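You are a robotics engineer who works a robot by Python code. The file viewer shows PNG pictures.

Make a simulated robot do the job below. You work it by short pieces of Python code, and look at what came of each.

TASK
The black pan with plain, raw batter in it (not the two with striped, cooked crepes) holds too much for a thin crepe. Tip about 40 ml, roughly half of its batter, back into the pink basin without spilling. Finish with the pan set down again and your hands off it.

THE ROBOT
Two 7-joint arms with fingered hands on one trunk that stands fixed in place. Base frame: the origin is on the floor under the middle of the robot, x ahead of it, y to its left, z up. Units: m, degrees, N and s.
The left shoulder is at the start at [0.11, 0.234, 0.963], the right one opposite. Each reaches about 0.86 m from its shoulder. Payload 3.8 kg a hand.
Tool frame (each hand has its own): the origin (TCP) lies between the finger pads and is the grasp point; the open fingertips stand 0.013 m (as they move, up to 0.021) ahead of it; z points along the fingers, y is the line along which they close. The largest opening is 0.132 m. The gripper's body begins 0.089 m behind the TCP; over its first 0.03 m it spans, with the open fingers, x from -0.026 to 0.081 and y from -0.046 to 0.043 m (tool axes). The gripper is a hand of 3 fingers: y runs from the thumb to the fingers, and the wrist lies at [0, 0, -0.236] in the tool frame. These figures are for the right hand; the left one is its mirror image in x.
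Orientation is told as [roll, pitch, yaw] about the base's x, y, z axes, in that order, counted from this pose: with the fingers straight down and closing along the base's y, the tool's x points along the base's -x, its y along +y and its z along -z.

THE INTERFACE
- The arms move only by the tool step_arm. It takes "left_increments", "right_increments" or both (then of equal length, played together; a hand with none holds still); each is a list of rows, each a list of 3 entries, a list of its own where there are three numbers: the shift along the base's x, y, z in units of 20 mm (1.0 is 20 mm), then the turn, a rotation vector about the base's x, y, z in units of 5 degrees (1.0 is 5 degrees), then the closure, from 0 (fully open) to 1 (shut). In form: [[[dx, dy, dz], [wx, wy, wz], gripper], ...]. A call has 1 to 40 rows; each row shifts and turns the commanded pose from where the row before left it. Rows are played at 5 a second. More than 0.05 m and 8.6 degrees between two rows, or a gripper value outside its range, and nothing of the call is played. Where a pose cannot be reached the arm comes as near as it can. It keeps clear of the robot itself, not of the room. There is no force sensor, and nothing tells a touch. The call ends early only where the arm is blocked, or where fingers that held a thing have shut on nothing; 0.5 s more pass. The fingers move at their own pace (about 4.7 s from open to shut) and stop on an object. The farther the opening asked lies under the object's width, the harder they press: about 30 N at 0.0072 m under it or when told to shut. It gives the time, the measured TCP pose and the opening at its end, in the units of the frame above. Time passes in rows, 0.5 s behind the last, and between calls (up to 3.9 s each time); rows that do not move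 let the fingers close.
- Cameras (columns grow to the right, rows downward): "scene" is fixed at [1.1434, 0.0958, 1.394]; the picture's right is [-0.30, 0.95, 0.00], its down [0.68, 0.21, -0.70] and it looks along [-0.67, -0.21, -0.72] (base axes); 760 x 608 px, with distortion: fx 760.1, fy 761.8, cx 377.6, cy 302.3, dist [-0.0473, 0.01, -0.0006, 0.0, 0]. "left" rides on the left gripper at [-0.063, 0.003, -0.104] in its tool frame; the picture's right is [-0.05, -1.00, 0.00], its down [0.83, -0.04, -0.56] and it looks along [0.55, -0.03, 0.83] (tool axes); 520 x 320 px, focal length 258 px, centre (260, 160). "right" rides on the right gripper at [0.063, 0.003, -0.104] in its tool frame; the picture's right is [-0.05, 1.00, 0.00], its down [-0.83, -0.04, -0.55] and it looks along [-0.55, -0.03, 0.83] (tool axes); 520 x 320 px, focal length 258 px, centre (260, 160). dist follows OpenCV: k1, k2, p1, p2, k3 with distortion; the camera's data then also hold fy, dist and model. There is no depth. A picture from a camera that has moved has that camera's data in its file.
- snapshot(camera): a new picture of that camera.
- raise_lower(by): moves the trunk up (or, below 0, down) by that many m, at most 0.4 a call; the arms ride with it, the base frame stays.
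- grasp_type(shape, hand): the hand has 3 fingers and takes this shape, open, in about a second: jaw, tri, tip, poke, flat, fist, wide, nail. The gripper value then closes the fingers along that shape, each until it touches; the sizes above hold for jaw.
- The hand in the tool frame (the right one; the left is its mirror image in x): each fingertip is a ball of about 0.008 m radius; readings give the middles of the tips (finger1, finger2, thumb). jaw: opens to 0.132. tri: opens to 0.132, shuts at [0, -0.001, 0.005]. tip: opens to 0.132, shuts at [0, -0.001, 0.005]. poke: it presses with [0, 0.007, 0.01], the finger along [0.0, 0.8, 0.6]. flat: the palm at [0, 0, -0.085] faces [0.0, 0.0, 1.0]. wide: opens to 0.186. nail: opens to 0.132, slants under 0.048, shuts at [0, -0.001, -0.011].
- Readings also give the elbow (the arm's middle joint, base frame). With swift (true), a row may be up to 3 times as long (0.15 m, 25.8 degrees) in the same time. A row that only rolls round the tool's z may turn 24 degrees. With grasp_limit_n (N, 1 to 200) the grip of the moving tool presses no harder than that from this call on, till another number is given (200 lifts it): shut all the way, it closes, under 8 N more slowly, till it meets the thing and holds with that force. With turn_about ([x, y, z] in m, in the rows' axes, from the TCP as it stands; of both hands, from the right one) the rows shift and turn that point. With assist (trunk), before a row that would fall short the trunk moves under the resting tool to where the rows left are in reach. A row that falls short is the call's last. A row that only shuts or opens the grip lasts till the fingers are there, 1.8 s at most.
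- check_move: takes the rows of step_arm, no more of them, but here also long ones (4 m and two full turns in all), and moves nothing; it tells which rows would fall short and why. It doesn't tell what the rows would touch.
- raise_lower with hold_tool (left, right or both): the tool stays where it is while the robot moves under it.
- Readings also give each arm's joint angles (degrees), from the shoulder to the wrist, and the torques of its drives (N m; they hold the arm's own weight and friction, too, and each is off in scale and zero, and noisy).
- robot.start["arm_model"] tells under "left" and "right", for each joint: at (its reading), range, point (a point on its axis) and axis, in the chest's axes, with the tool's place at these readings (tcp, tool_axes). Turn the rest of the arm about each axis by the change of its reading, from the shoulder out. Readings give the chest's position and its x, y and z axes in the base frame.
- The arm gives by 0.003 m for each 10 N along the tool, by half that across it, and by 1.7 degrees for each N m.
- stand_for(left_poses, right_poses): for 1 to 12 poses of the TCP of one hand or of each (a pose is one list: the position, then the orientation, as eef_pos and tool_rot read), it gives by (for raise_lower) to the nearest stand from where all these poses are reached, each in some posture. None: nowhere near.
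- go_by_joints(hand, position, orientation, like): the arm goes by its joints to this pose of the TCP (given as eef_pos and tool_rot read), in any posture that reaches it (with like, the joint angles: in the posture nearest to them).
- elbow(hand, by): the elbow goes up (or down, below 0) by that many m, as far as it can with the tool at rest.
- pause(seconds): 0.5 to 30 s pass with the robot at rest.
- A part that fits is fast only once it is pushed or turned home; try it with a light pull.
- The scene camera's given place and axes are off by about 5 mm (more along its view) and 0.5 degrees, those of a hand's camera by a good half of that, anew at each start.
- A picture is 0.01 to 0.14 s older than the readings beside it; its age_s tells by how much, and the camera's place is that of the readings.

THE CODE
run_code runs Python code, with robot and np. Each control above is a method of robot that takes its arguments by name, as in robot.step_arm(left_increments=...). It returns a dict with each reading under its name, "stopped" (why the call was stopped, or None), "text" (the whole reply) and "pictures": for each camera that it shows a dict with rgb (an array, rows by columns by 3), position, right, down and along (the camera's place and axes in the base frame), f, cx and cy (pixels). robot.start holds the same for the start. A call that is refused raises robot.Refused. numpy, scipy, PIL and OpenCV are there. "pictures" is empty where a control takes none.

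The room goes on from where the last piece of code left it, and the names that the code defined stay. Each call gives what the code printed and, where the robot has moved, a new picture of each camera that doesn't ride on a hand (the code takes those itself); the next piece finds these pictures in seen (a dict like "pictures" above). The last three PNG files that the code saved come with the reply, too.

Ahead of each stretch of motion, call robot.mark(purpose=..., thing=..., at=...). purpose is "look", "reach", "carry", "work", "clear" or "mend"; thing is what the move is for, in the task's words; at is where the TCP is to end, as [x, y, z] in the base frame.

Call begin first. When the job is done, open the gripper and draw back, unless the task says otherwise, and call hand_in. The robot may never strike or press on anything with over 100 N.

Request:
begin()

```text
The code runs in /workdir/runs/start0.
t: 0.0
left_eef_pos: [0.4027, 0.1759, 0.9188]
left_tool_rot: [0.0, 0.0, 0.1]
left_finger_gap: 0.1319
left_shape: jaw
left_fingertips: [[-0.0121, 0.0745, 0.0043], [0.012, 0.0744, 0.0052], [0.0002, -0.0743, 0.0044]]
left_joint angles: [118.2, 71.1, -40.3, 121.6, -63.9, 115.2, -4.3]
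left_joint torques: [11.01, 4.17, 5.33, -2.43, -0.05, 0.03, -0.02]
left_elbow: [0.3573, 0.44, 1.018]
right_eef_pos: [0.5316, -0.335, 0.8881]
right_tool_rot: [0.0, -0.1, -0.1]
right_finger_gap: 0.1321
right_shape: jaw
right_fingertips: [[0.0121, 0.0745, 0.005], [-0.0126, 0.0733, 0.0041], [0.0001, -0.0748, 0.0041]]
right_joint angles: [105.5, 81.8, -39.7, 94.5, -83.4, 115.2, 130.6]
right_joint torques: [12.44, 7.17, 4.66, -0.49, -0.02, 0.01, 0.01]
right_elbow: [0.311, -0.4844, 0.995]
trunk travel left (down, up): [-0.256, 0.225]
chest position: [0.0623, -0.001, 0.9613]
chest axes: [[0.8193, 0.0002, -0.5733], [-0.0002, 1.0, 0.0], [0.5733, 0.0001, 0.8193]]
at 0 s; pictures: scene
```

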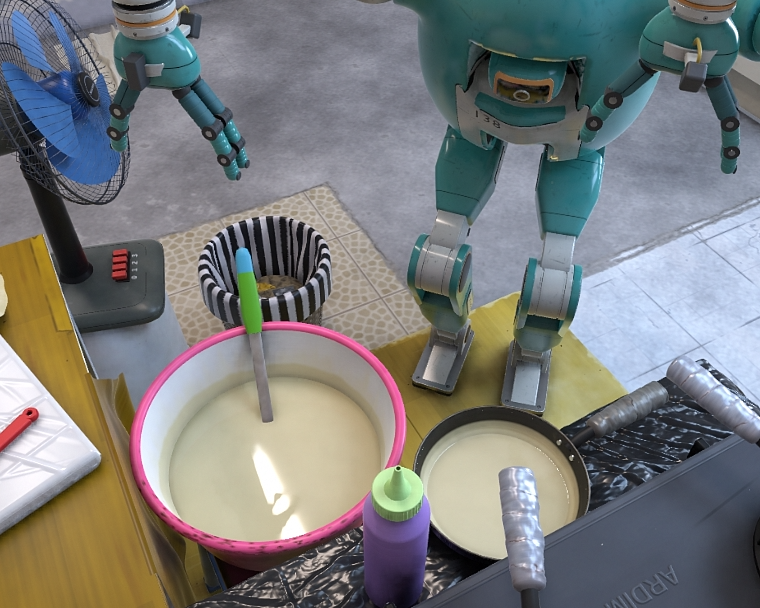

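```python
from PIL import Image
import cv2, json
print(robot.start.keys())
for c in ['scene','left','right']:
    r=robot.snapshot(camera=c)
    p=r['pictures'][c]
    print(c,{k:v for k,v in p.items() if k!='rgb'})
    globals()['p0_'+c]=p
    im=Image.fromarray(p['rgb']); im=im.resize((im.width*2,im.height*2),Image.LANCZOS); im.save(f'p0_{c}.png')
print(robot.start['arm_model'])
print([m for m in dir(robot) if not m.startswith('_')])
```

```text
dict_keys(['stopped', 'text', 't', 'left_eef_pos', 'left_tool_rot', 'left_finger_gap', 'left_shape', 'left_fingertips', 'left_joint angles', 'left_joint torques', 'left_elbow', 'right_eef_pos', 'right_tool_rot', 'right_finger_gap', 'right_shape', 'right_fingertips', 'right_joint angles', 'right_joint torques', 'right_elbow', 'trunk travel left (down, up)', 'chest position', 'chest axes', 'pictures', 'arm_model'])
scene {'position': array([1.1434, 0.0958, 1.394 ]), 'right': array([-0.2991,  0.9542,  0.    ]), 'down': array([ 0.6825,  0.2139, -0.6989]), 'along': array([-0.6669, -0.209 , -0.7152]), 'f': 760.1, 'cx': 377.6, 'cy': 302.3, 'fy': 761.8, 'dist': array([-0.0473,  0.01  , -0.0006,  0.    ,  0.    ]), 'model': 'radial', 'age_s': 0.07}
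left {'position': array([0.4651, 0.1785, 1.0235]), 'right': array([ 5.250e-02, -9.986e-01,  4.000e-04]), 'down': array([-0.8301, -0.0435,  0.5559]), 'along': array([-0.5551, -0.0294, -0.8312]), 'f': 257.6, 'cx': 260.0, 'cy': 160.0, 'age_s': 0.034}
right {'position': array([ 0.4684, -0.3315,  0.9926]), 'right': array([0.0502, 0.9988, 0.0013]), 'down': array([ 0.8306, -0.0425,  0.5552]), 'along': array([ 0.5545, -0.0268, -0.8317]), 'f': 257.6, 'cx': 260.0, 'cy': 160.0, 'age_s': 0.031}
{'left': {'at': [118.25, 71.08, -40.26, 121.55, -63.91, 115.16, -4.31], 'range': [[-66.0, 170.0], [-23.0, 147.0], [-147.0, 147.0], [2.0, 144.0], [-164.0, 164.0], [-115.0, 115.0], [-172.0, 172.0]], 'point': [[0.02, 0.1739, 0.0], [0.038, 0.234, 0.0287], [0.0882, 0.3007, 0.0776], [0.2083, 0.4375, 0.2142], [0.205, 0.3591, 0.2758], [0.1671, 0.1765, 0.3543], [0.1986, 0.1765, 0.3093]], 'axis': [[0.0, -0.9553, -0.2955], [-0.4733, -0.2603, 0.8416], [-0.5191, -0.6894, -0.5052], [0.849, -0.3476, -0.3981], [0.1875, 0.9024, -0.3881], [0.8171, 0.0761, 0.5715], [-0.5732, 0.0004, 0.8194]], 'slides': [False, False, False, False, False, False, False], 'tcp': [0.3026, 0.1764, 0.1607], 'tool_axes': [[-0.8194, -0.0008, -0.5732], [-0.0005, 1.0, -0.0008], [0.5732, -0.0004, -0.8194]]}, 'right': {'at': [105.47, 81.85, -39.75, 94.48, -83.36, 115.16, 130.58], 'range': [[-66.0, 170.0], [-23.0, 147.0], [-147.0, 147.0], [2.0, 144.0], [-164.0, 164.0], [-115.0, 115.0], [-172.0, 172.0]], 'point': [[0.02, -0.1739, 0.0], [0.0397, -0.2353, 0.0247], [0.0796, -0.3155, 0.0611], [0.1831, -0.4872, 0.1689], [0.2264, -0.4544, 0.2525], [0.2908, -0.3351, 0.4027], [0.3224, -0.3351, 0.3577]], 'axis': [[0.0, -0.9553, 0.2955], [0.2667, -0.2848, -0.9207], [0.4125, -0.8297, 0.3761], [-0.8403, -0.187, 0.5089], [0.3186, 0.5892, 0.7425], [-0.5329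, 0.7592, -0.3737], [0.5741, -0.0001, -0.8188]], 'slides': [False, False, False, False, False, False, False], 'tcp': [0.4265, -0.3351, 0.2092], 'tool_axes': [[-0.8188, -0.0004, -0.5741], [-0.0003, 1.0, -0.0004], [0.5741, -0.0001, -0.8188]]}}
['Refused', 'start']
at 0 s; pictures: p0_scene.png, p0_left.png, p0_right.png
```

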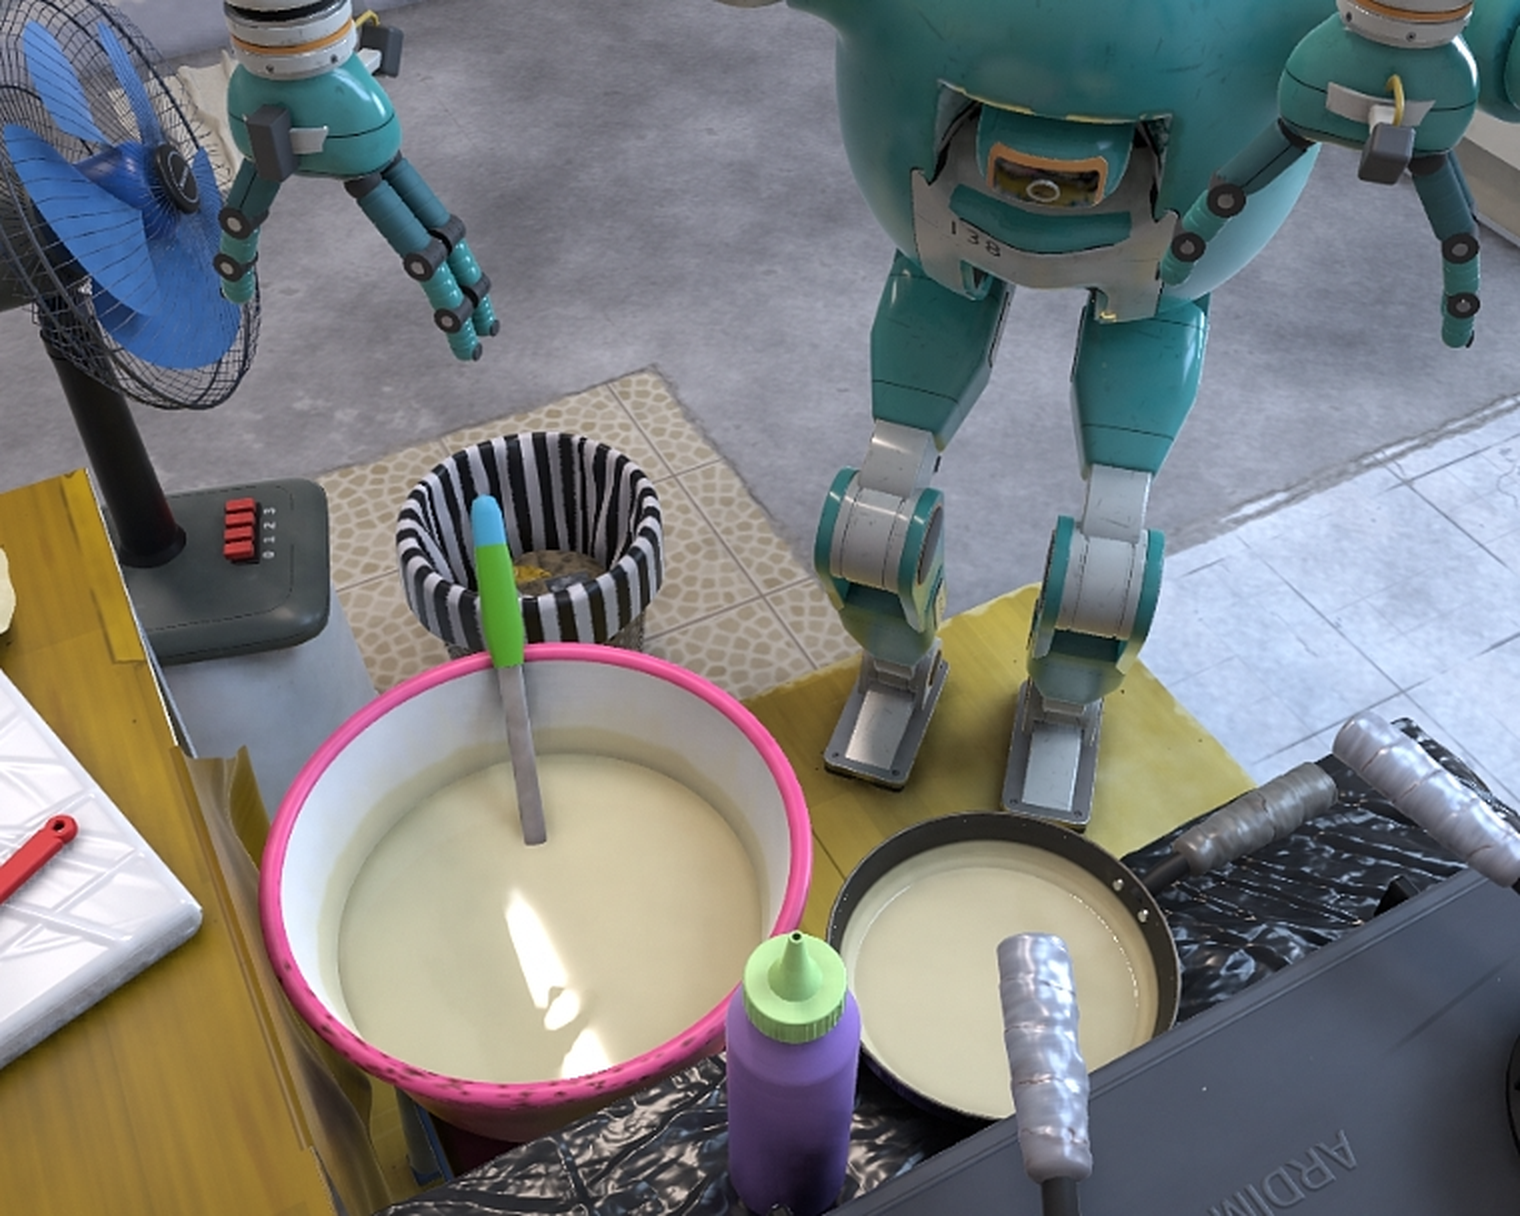

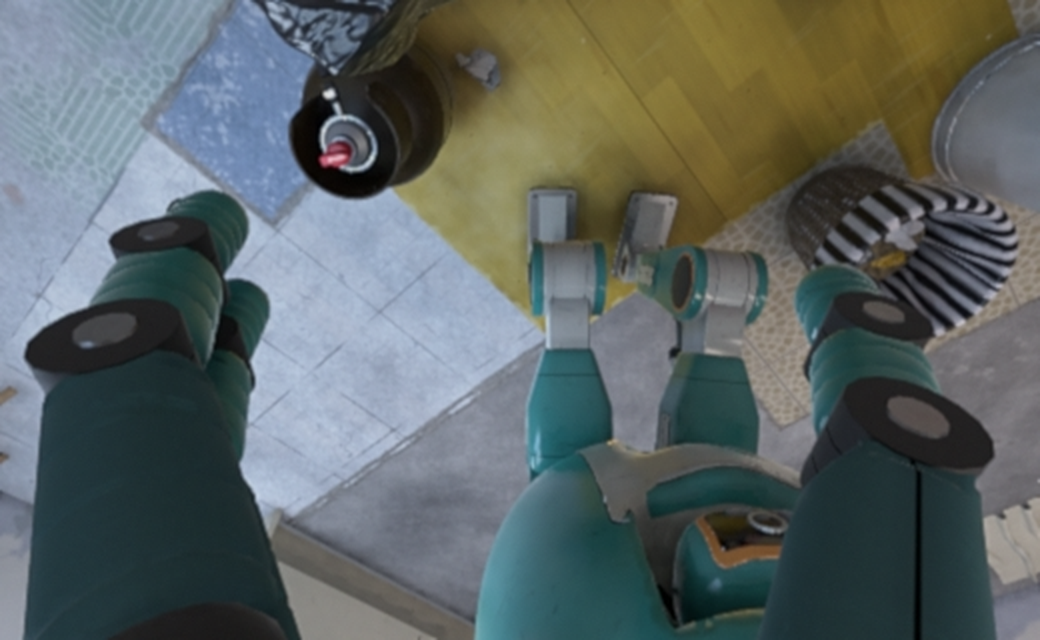

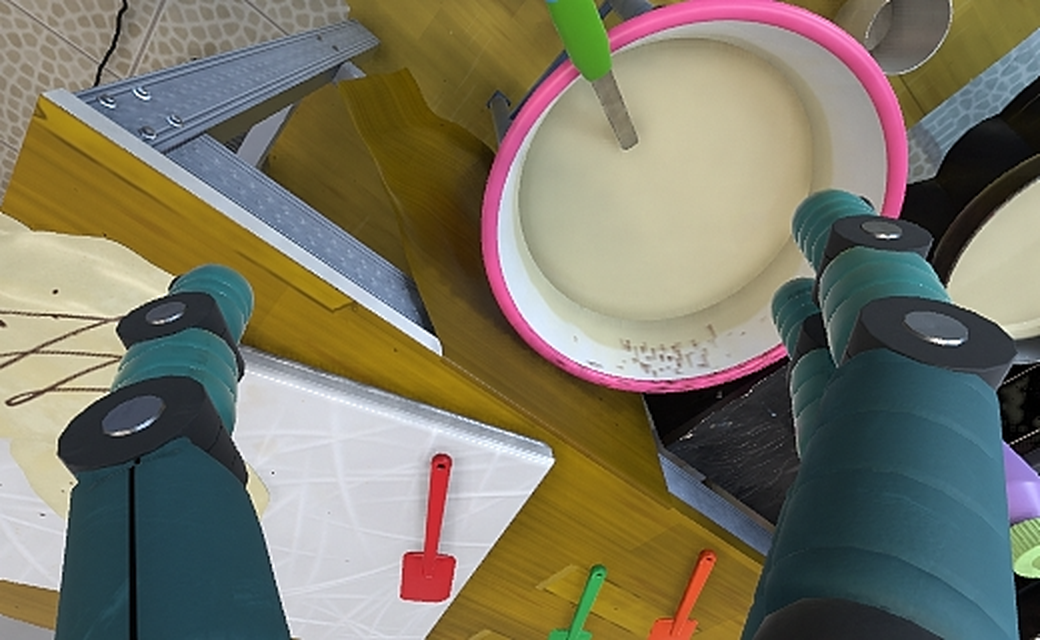

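```python
def crop(p,box,s,name,grid=None):
    im=Image.fromarray(p['rgb']).crop(box); im=im.resize((im.width*s,im.height*s),Image.BICUBIC)
    if grid:
        from PIL import ImageDraw
        d=ImageDraw.Draw(im)
        for x in range((box[0]//grid+1)*grid,box[2],grid):
            X=(x-box[0]+0.5)*s; d.line([(X,0),(X,8)],fill=(255,255,0)); d.text((X+2,8),str(x),fill=(255,255,0))
        for y in range((box[1]//grid+1)*grid,box[3],grid):
            Y=(y-box[1]+0.5)*s; d.line([(0,Y),(8,Y)],fill=(255,255,0)); d.text((10,Y-5),str(y),fill=(255,255,0))
    im.save(name)
def K(p):
    return np.array([[p['f'],0,p['cx']],[0,p.get('fy',p['f']),p['cy']],[0,0,1.]]), np.array(p.get('dist',np.zeros(5)),float)
def Rc(p): return np.array([p['right'],p['down'],p['along']])
def proj(p,X):
    X=np.atleast_2d(np.array(X,float)); k,d=K(p)
    Xc=(X-p['position'])@Rc(p).T
    uv,_=cv2.projectPoints(Xc,np.zeros(3),np.zeros(3),k,d); return uv[:,0]
def ray(p,uv):
    uv=np.atleast_2d(np.array(uv,float)); k,d=K(p)
    n=cv2.undistortPoints(uv[:,None],k,d)[:,0]
    v=np.c_[n,np.ones(len(n))]@Rc(p); return v/np.linalg.norm(v,axis=1)[:,None]
def onz(p,uv,z):
    v=ray(p,uv); t=(z-p['position'][2])/v[:,2]; return p['position']+v*t[:,None]
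def tri(obs):
    A=np.zeros((3,3));b=np.zeros(3)
    for p,uv in obs:
        v=ray(p,uv)[0];M=np.eye(3)-np.outer(v,v);A+=M;b+=M@p['position']
    X=np.linalg.solve(A,b)
    return X,[np.round(proj(p,X)[0]-uv,1) for p,uv in obs]
crop(p0_scene,(390,330,760,608),4,'a.png',20)
crop(p0_right,(360,0,520,320),4,'b.png',20)
crop(p0_scene,(110,230,450,608),3,'c.png',20)
print(tri([(p0_scene,(267.5,421)),(p0_right,(314,73.5))]))
print(tri([(p0_scene,(254,332)),(p0_right,(299.5,38.5))]))
print(tri([(p0_scene,(30,412)),(p0_right,(220.5,232))]))
```

```text
(array([ 0.59889191, -0.2383634 ,  0.52314282]), [array([-1.9,  0.4]), array([ 1.4, -0.9])])
(array([ 0.5256123 , -0.27900828,  0.61674361]), [array([-1.8,  0.4]), array([ 1.7, -1.2])])
(array([ 0.78802517, -0.41278806,  0.71729048]), [array([3.1, 1. ]), array([-1.8,  1.2])])
at 0 s; pictures: a.png, b.png, c.png
```

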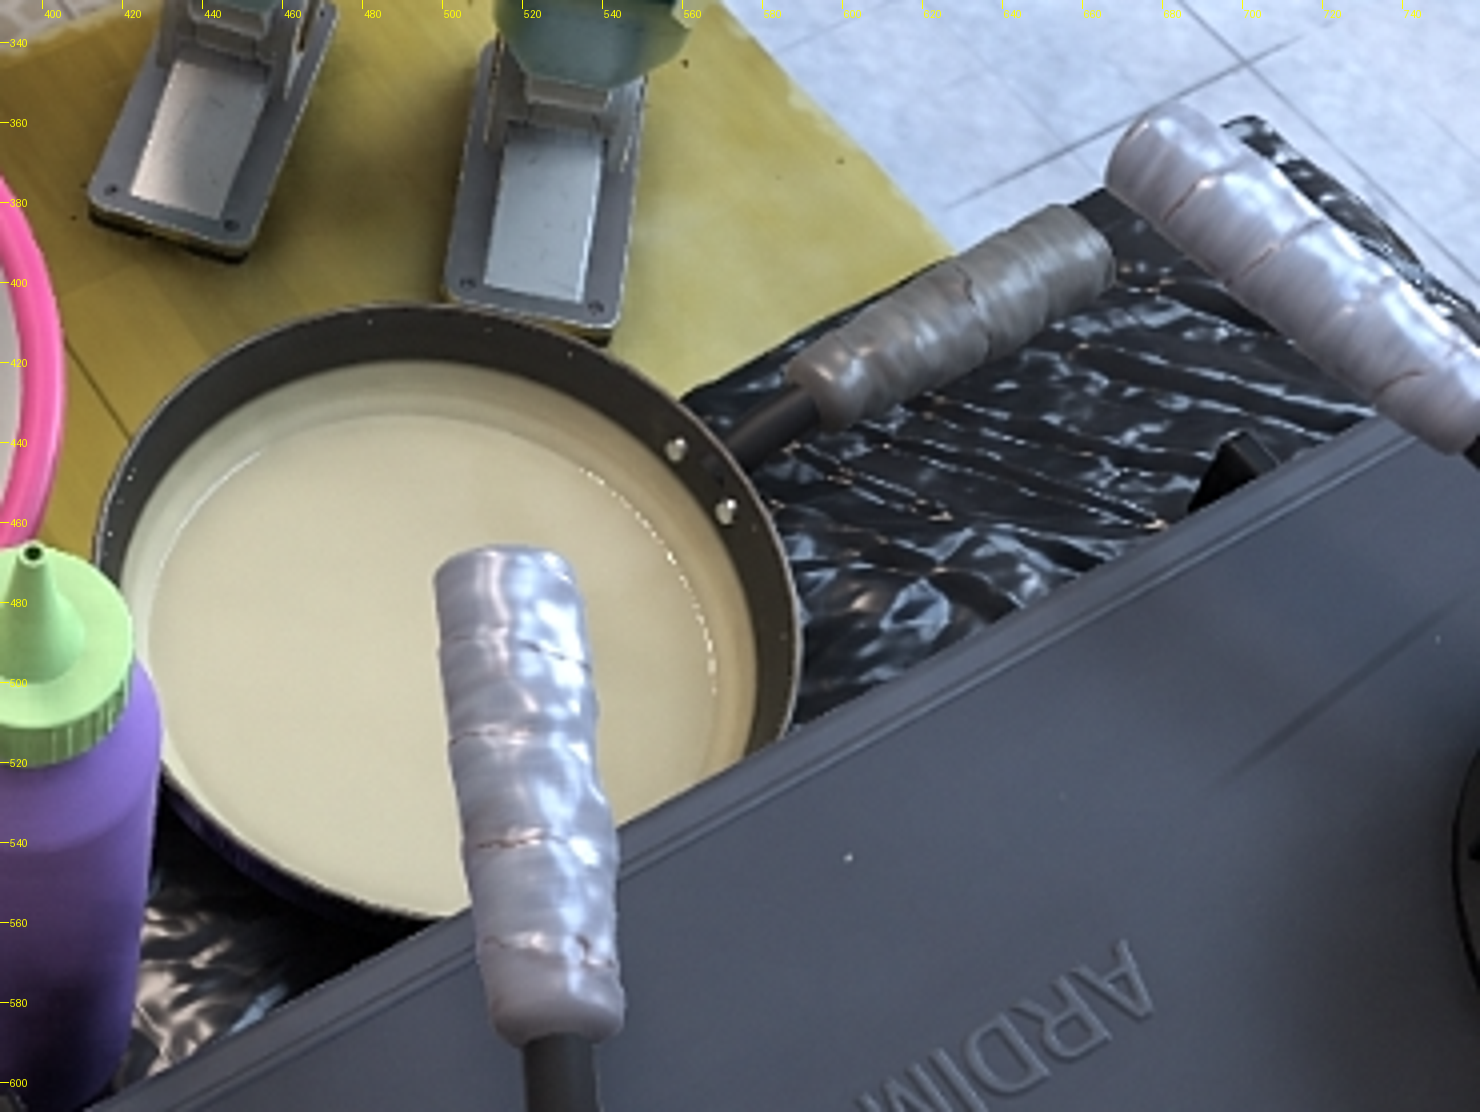

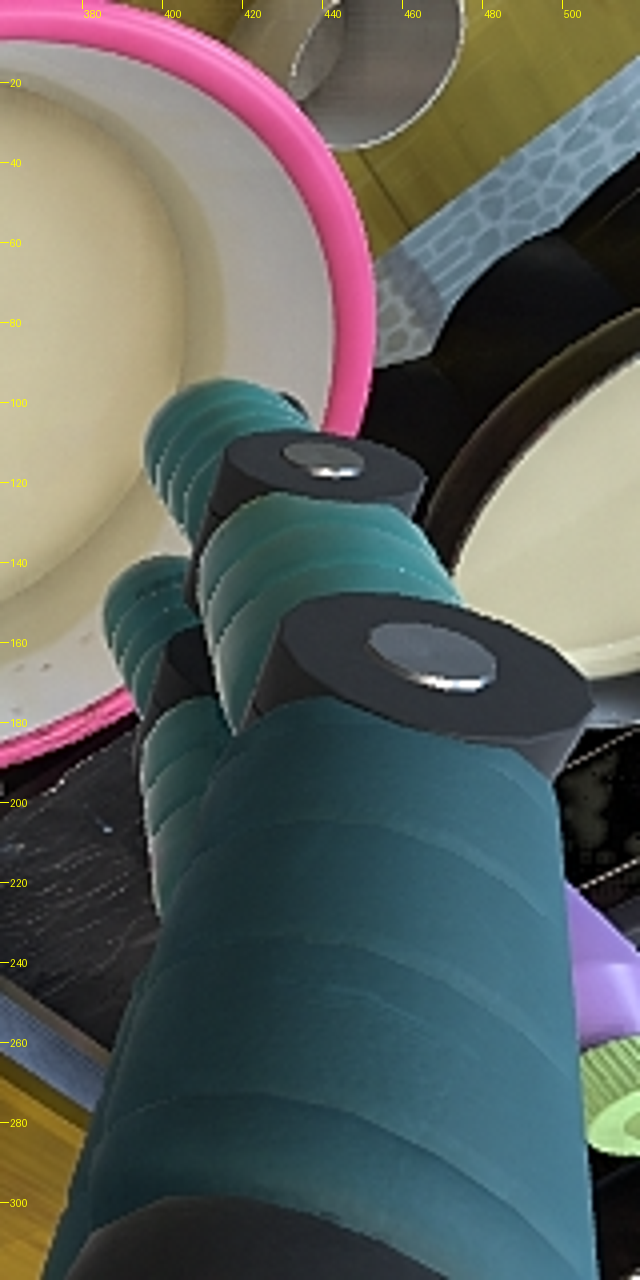

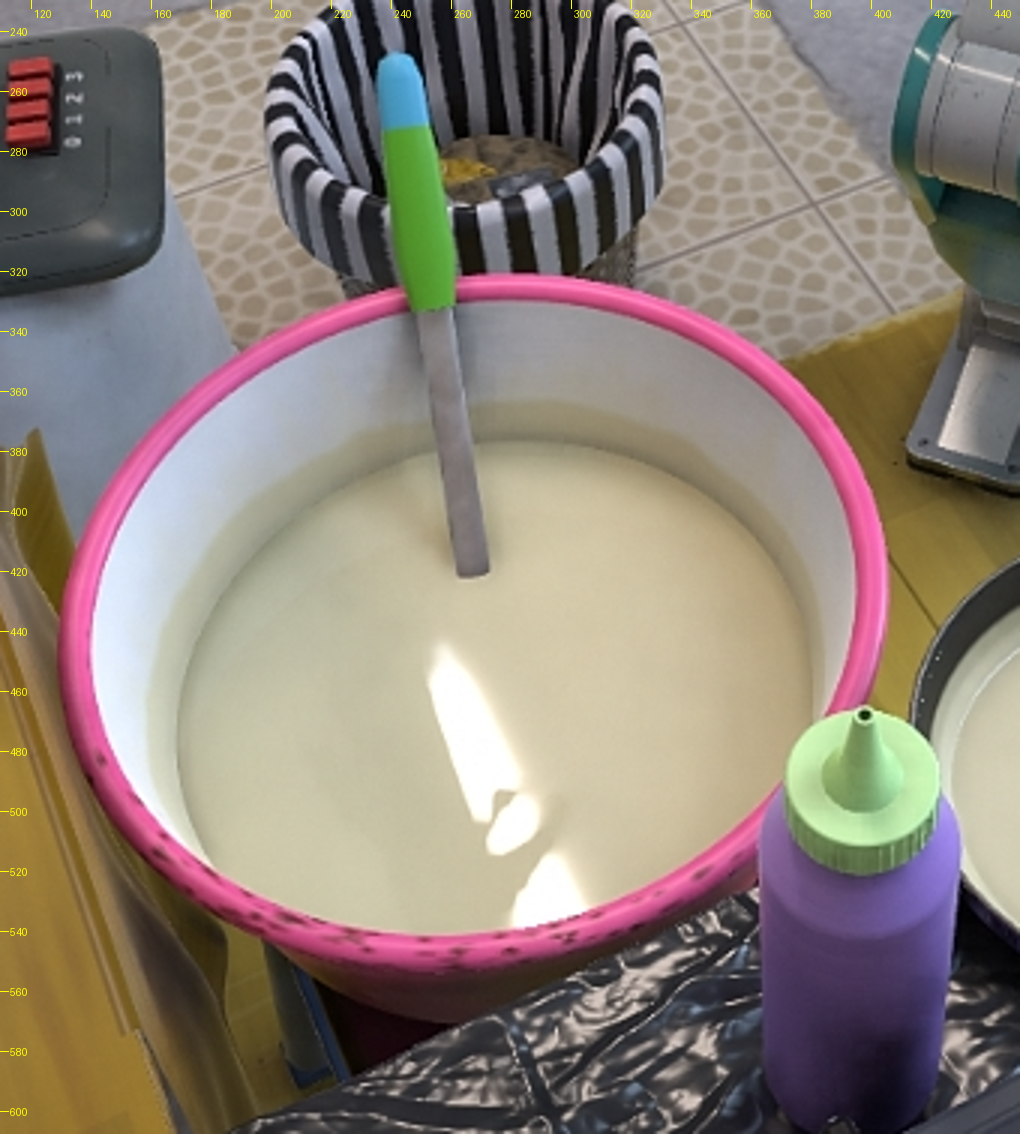

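```python
from scipy.optimize import least_squares
def cv_(pts,box,s): return np.array(pts,float)/s+np.array(box[:2])-0.5
def circ_res(x,obs):
    out=[]
    for p,uv in obs:
        P=onz(p,uv,x[2]); d=np.linalg.norm(P[:,:2]-x[:2],axis=1)
        Q=np.c_[x[:2]+(P[:,:2]-x[:2])/d[:,None]*x[3],np.full(len(P),x[2])]
        out+=list((d-x[3])*1000)
    return np.array(out)
bs=cv_([(530,286),(660,309),(780,385),(850,490),(873,590),(850,700),(740,842),(620,915),(440,954),(280,922),(160,848),(85,730),(76,630),(120,500),(220,385),(340,317)],(110,230),3)
br=np.array([(720,10),(810,25),(870,80),(896,160),(760,362),(660,385),(570,365),(510,305),(489,230),(505,155),(560,80),(640,28)])/2-0.25
f=least_squares(circ_res,[0.65,-0.2,0.6,0.16],args=([(p0_scene,bs),(p0_right,br)],)); print(f.x,np.round(f.fun,1))
ps=cv_([(400,303),(560,328),(680,400),(770,520),(799,640),(785,735),(440,917),(300,882),(180,785),(96,570),(130,440),(200,365),(300,317)],(390,330),4)
pr=cv_([(638,310),(560,348),(490,410),(445,475),(427,520),(600,678),(638,672)],(360,0),4)
f=least_squares(circ_res,[0.65,0.05,0.6,0.1],args=([(p0_scene,ps),(p0_right,pr)],)); print(f.x,np.round(f.fun,1))
for z in [0.55,0.6,0.65,0.7,0.75]:
    f=least_squares(lambda x:circ_res(np.array([x[0],x[1],z,x[2]]),[(p0_scene,ps)]),[0.65,0.05,0.1]); print(z,f.x,np.std(f.fun))
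    print('  handle',onz(p0_scene,cv_([(740,450),(820,390),(1085,235)],(390,330),4),z))
print(tri([(p0_scene,(397,490)),(p0_right,(524,275))]))
print('ledge corner',tri([(p0_scene,(703,360)),(p0_left,(168,37))]))
```

```text
[ 0.65191756 -0.20311902  0.60439349  0.16364725] [ 5.4  6.2  3.4  1.8  3.4  3.1  1.9  2.3  3.1  1.1  1.4  2.   1.4  0.7
  2.6  4.6 -4.6 -4.2 -6.3 -5.8 -3.8 -4.5 -2.8 -3.3 -1.1 -1.1 -3.  -3.8]
[0.65408418 0.09088139 0.62731508 0.10136289] [  0.2   1.7   1.4   0.4   0.6   1.2   0.2   1.4  -0.8  -1.2   0.5   0.8
   0.6 -11.4  -2.3   2.6   4.7   5.3  -2.3  -3.5]
0.55 [0.60433852 0.09093647 0.11215186] 0.7346544716501457
  handle [[0.52448739 0.17463418 0.55      ]
 [0.49245135 0.19739261 0.55      ]
 [0.39836821 0.27990708 0.55      ]]
0.6 [0.63627344 0.0912246  0.10550779] 0.6911322873106885
  handle [[0.56115283 0.16996391 0.6       ]
 [0.53101466 0.19137409 0.6       ]
 [0.44250516 0.26900026 0.6       ]]
0.65 [0.66820836 0.09151272 0.09886373] 0.6476101029712339
  handle [[0.59781827 0.16529364 0.65      ]
 [0.56957797 0.18535557 0.65      ]
 [0.48664212 0.25809344 0.65      ]]
0.7 [0.70014328 0.09180084 0.09221966] 0.6040879186317809
  handle [[0.63448371 0.16062337 0.7       ]
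 [0.60814128 0.17933705 0.7       ]
 [0.53077907 0.24718663 0.7       ]]
0.75 [0.73207821 0.09208897 0.08557559] 0.560565734292308
  handle [[0.67114915 0.1559531  0.75      ]
 [0.64670459 0.17331853 0.75      ]
 [0.57491603 0.23627981 0.75      ]]
(array([0.80246663, 0.0053988 , 0.79314025]), [array([-1.8,  0.9]), array([ 1.8, -0.2])])
ledge corner (array([0.40002632, 0.31047072, 0.62407667]), [array([-4.,  0.]), array([-3.7,  0.1])])
at 0 s; pictures: none, as the robot has not moved
```

```python
from scipy.spatial.transform import Rotation as Rot, Slerp
R0=np.diag([-1.,1,-1])
def rpy2R(r): return Rot.from_euler('xyz',r,degrees=True).as_matrix()@R0
def R2rpy(R): return Rot.from_matrix(R@R0.T).as_euler('xyz',degrees=True)
def rows_from(poses):
    rows=[]
    for (p0,Ra,g0),(p1,Rb,g1) in zip(poses[:-1],poses[1:]):
        w=Rot.from_matrix(Rb@Ra.T).as_rotvec(degrees=True)
        rows.append([list(map(float,(p1-p0)/0.02)),list(map(float,w/5)),float(g1)])
    return rows
def ease(n): 
    t=np.linspace(0,1,n+1); return t*t*(3-2*t)
def seg(a,b,n,e=True):
    s=ease(n) if e else np.linspace(0,1,n+1)
    sl=Slerp([0,1],Rot.from_matrix([a[1],b[1]]))
    return [(a[0]+(b[0]-a[0])*t,sl(t).as_matrix(),a[2]+(b[2]-a[2])*t) for t in s]
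def pose(r,h='left'): return np.array(r[h+'_eef_pos']),rpy2R(r[h+'_tool_rot'])
cur=(*pose(robot.start),0.)
A=(np.array([0.46,0.28,0.82]),rpy2R([0,-55,-44]),0.)
G=(np.array([0.56,0.19,0.66]),rpy2R([0,-52,-44]),0.)
P=(np.array([0.53,-0.01,0.82]),rpy2R([0,-8,-55]),0.)
r=robot.check_move(left_increments=rows_from(seg(cur,A,12,False)+seg(A,G,6,False)[1:]+seg(G,P,12,False)[1:])); print(r['text'])
print(robot.stand_for(left_poses=[list(x[0])+list(R2rpy(x[1])) for x in (A,G,P)])['text'])
for h in ['left','right']:
    p,R=pose(robot.start,h); T=np.array(robot.start[h+'_fingertips'])@R.T+p
    print(h,proj(p0_scene,T),proj(globals()['p0_'+h],T))
crop(p0_scene,(90,0,270,200),6,'a.png',10)
crop(p0_scene,(570,0,760,200),6,'b.png',10)
```

```text
every row is in reach
left fingertips at the last pose, as now bent (base frame): [[0.598, 0.023, 0.817], [0.585, 0.042, 0.814], [0.469, -0.053, 0.816]]
by: 0.0
left [[722.70684952 179.96420735]
 [722.07783847 167.81385046]
 [583.08159902 148.86278719]] [[ 95.21502496 111.65648708]
 [110.82595945 155.36793928]
 [408.29471324 149.00561992]]
right [[241.72722333 173.68774229]
 [231.2498625  185.52938677]
 [120.34406762 156.33052384]] [[420.70929559 113.41718019]
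 [404.77378857 159.65187443]
 [107.90695748 150.57588661]]
at 0 s; pictures: scene, a.png, b.png
```

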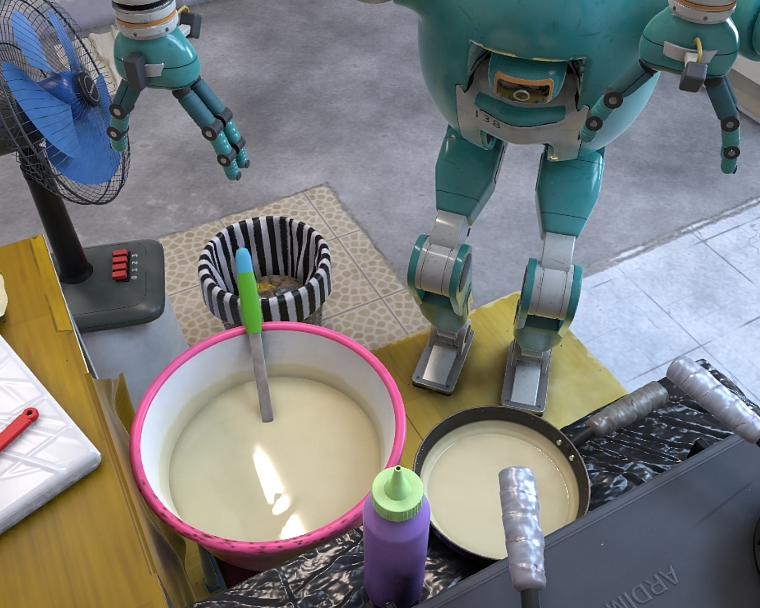

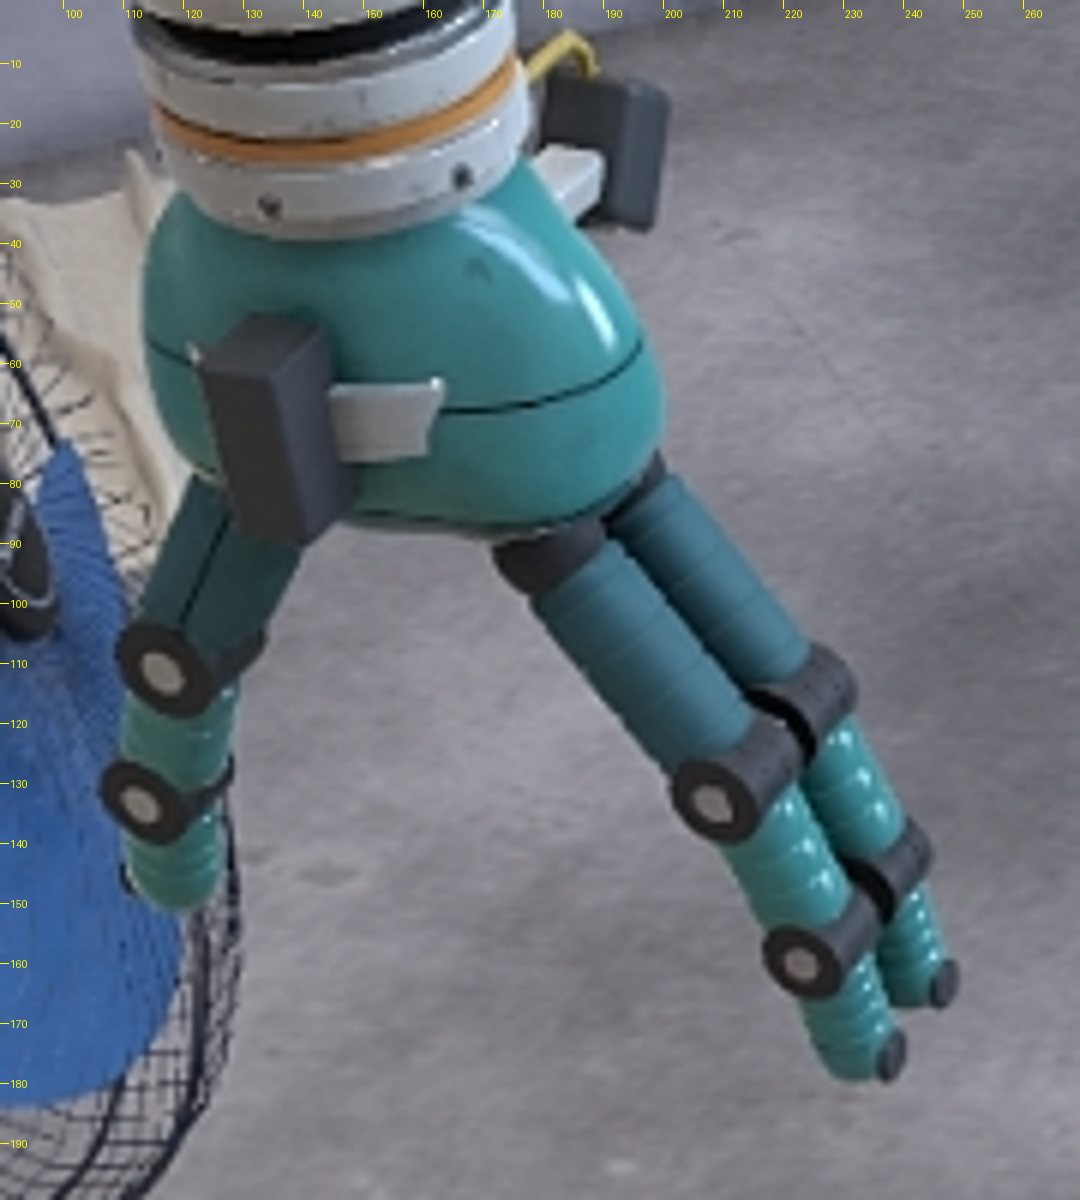

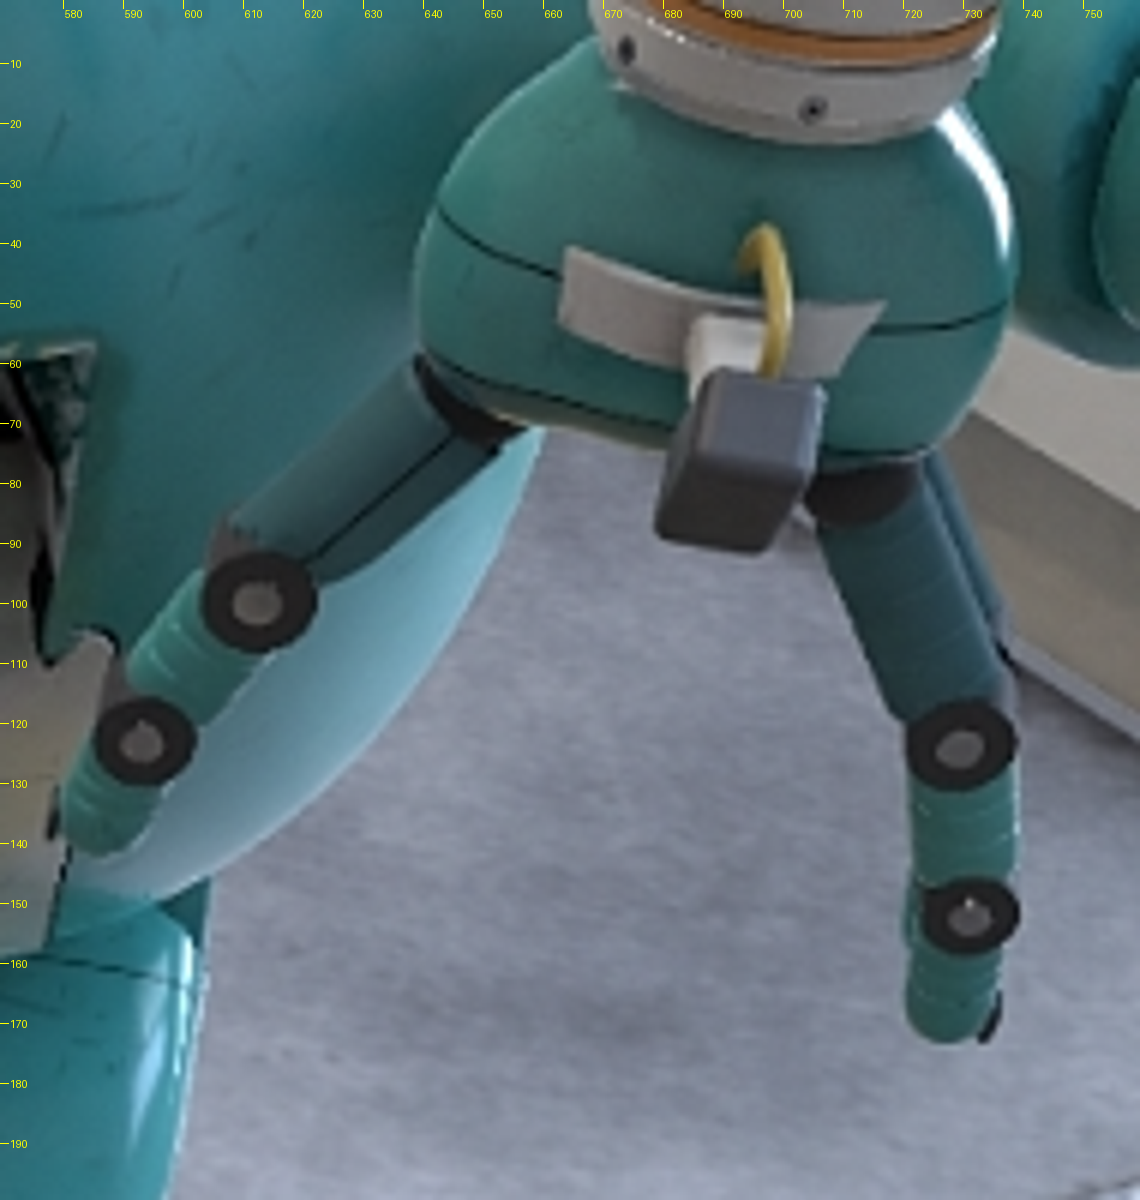

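```python
log=[]
def play(poses,**kw):
    global cur,last
    rows=rows_from(poses)
    r=robot.step_arm(left_increments=rows,**kw)
    cur=poses[-1]; last=r; log.append(r)
    print(r['stopped'],'t',r['t'],r['left_eef_pos'],r['left_tool_rot'],'gap',r['left_finger_gap'],'cmd',np.round(cur[0],4),np.round(R2rpy(cur[1]),1))
    print(' q',r['left_joint angles'],'tau',r['left_joint torques'],'elbow',r['left_elbow'],'tips',r['left_fingertips'],'chest',r['chest position'])
    return r
def snap(c,name=None,s=2):
    r=robot.snapshot(camera=c);p=r['pictures'][c]
    if name:
        im=Image.fromarray(p['rgb']); im.resize((im.width*s,im.height*s),Image.BICUBIC).save(name)
    return p
A=(np.array([0.46,0.28,0.82]),rpy2R([0,-55,-44]),0.)
robot.mark(purpose='reach',thing='handle of the black pan with raw batter',at=list(map(float,A[0])))
r1=play(seg(cur,A,16))
p1_left=snap('left','a.png',3); p1_scene=snap('scene','b.png'); p1_right=snap('right')
```

```text
None t 3.7 [0.4592, 0.281, 0.8203] [0.2, -55.2, -44.2] gap 0.1319 cmd [0.46 0.28 0.82] [  0. -55. -44.]
 q [109.6, 129.9, -90.6, 138.3, -50.0, 17.0, -130.0] tau [2.02, 4.7, 5.33, -0.87, 0.1, -0.53, 0.03] elbow [0.0687, 0.5418, 1.0624] tips [[-0.0121, 0.0745, 0.0043], [0.012, 0.0744, 0.0052], [0.0002, -0.0743, 0.0044]] chest [0.0626, 0.0005, 0.9592]
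at 4 s; pictures: scene, a.png, b.png
```

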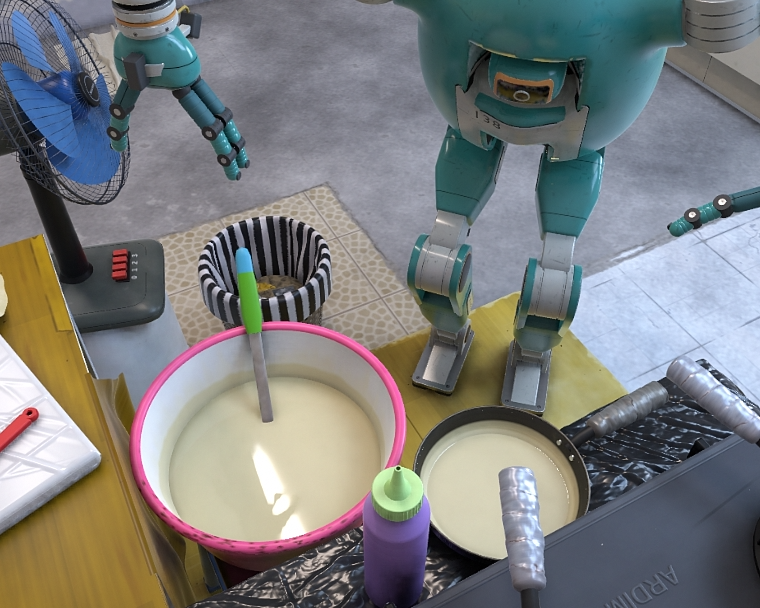

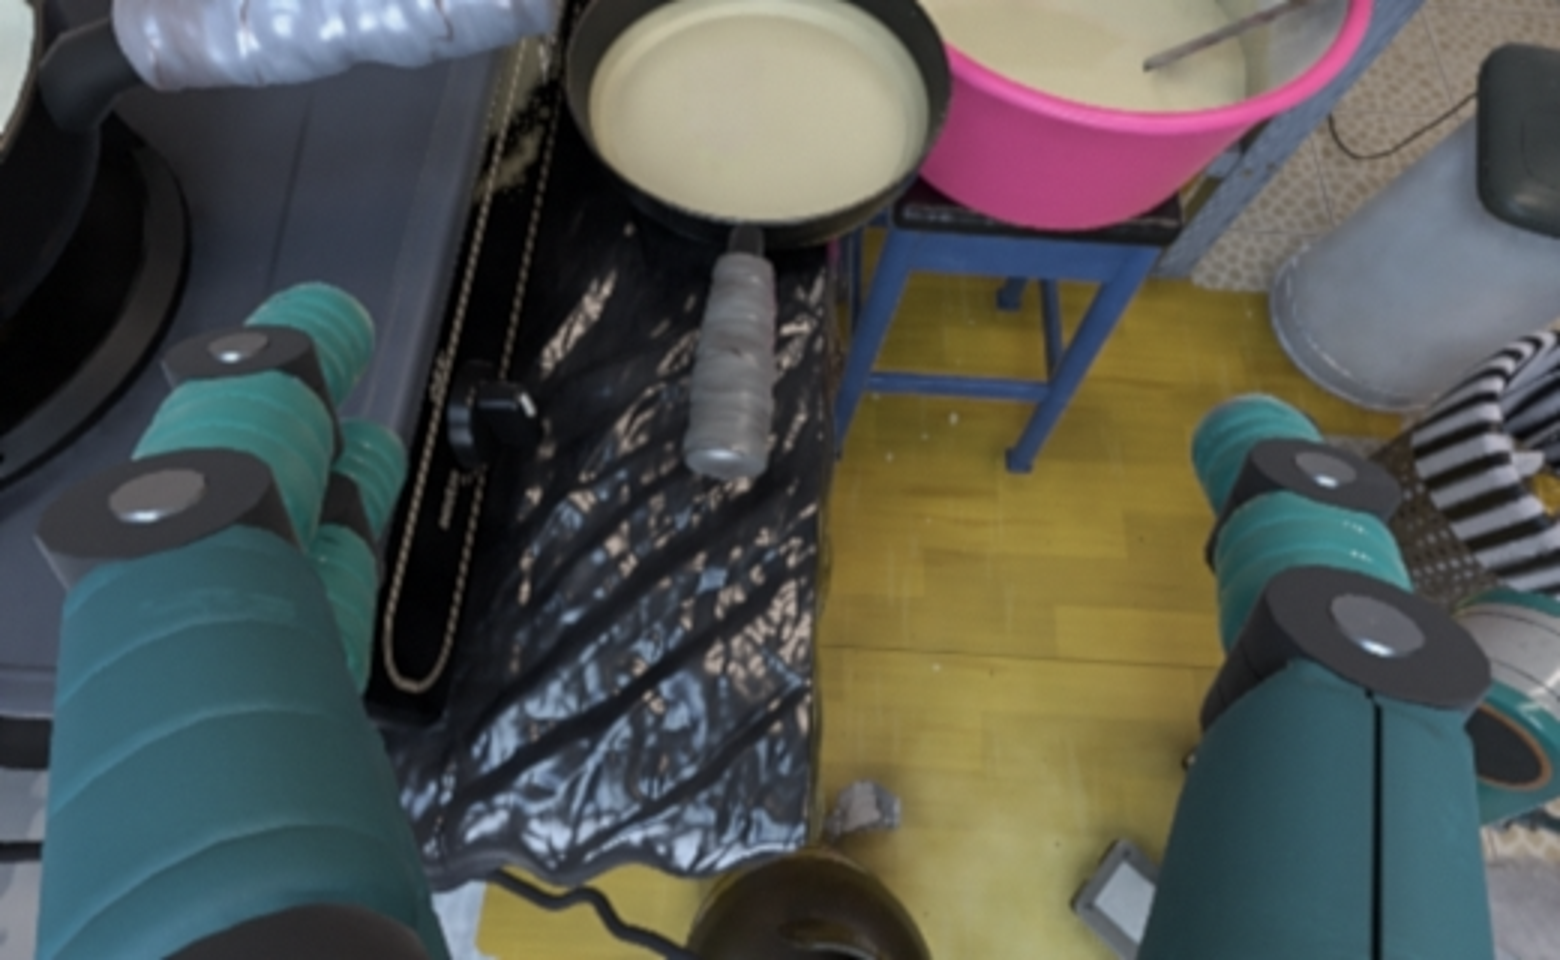

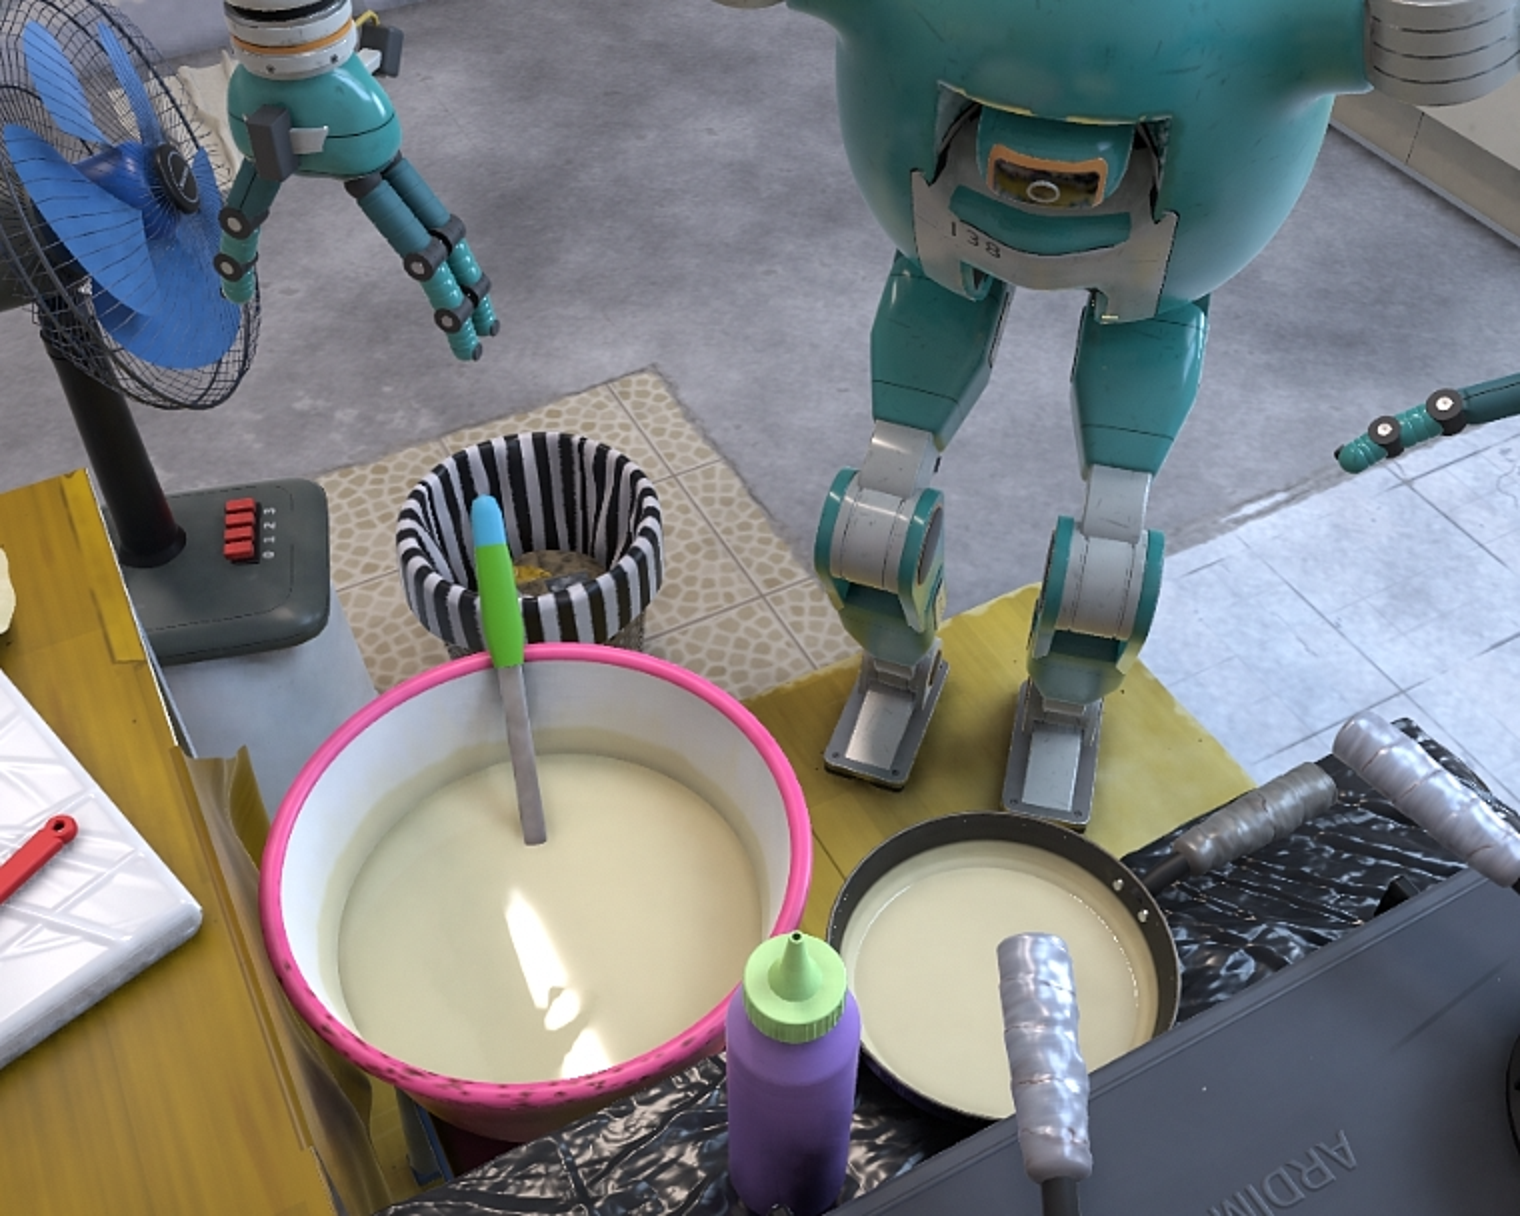

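```python
crop(p1_left,(170,0,340,170),8,'a.png',10)
crop(p1_left,(300,0,470,170),8,'b.png',10)
crop(p1_scene,(550,330,730,480),8,'c.png',10)
p,R=pose(r1); print(proj(p1_scene,np.array(r1['left_fingertips'])@R.T+p))
```

```text
[[773.49394144 320.30203066]
 [774.80074876 329.07912459]
 [673.43017843 241.76934514]]
at 4 s; pictures: a.png, b.png, c.png
```

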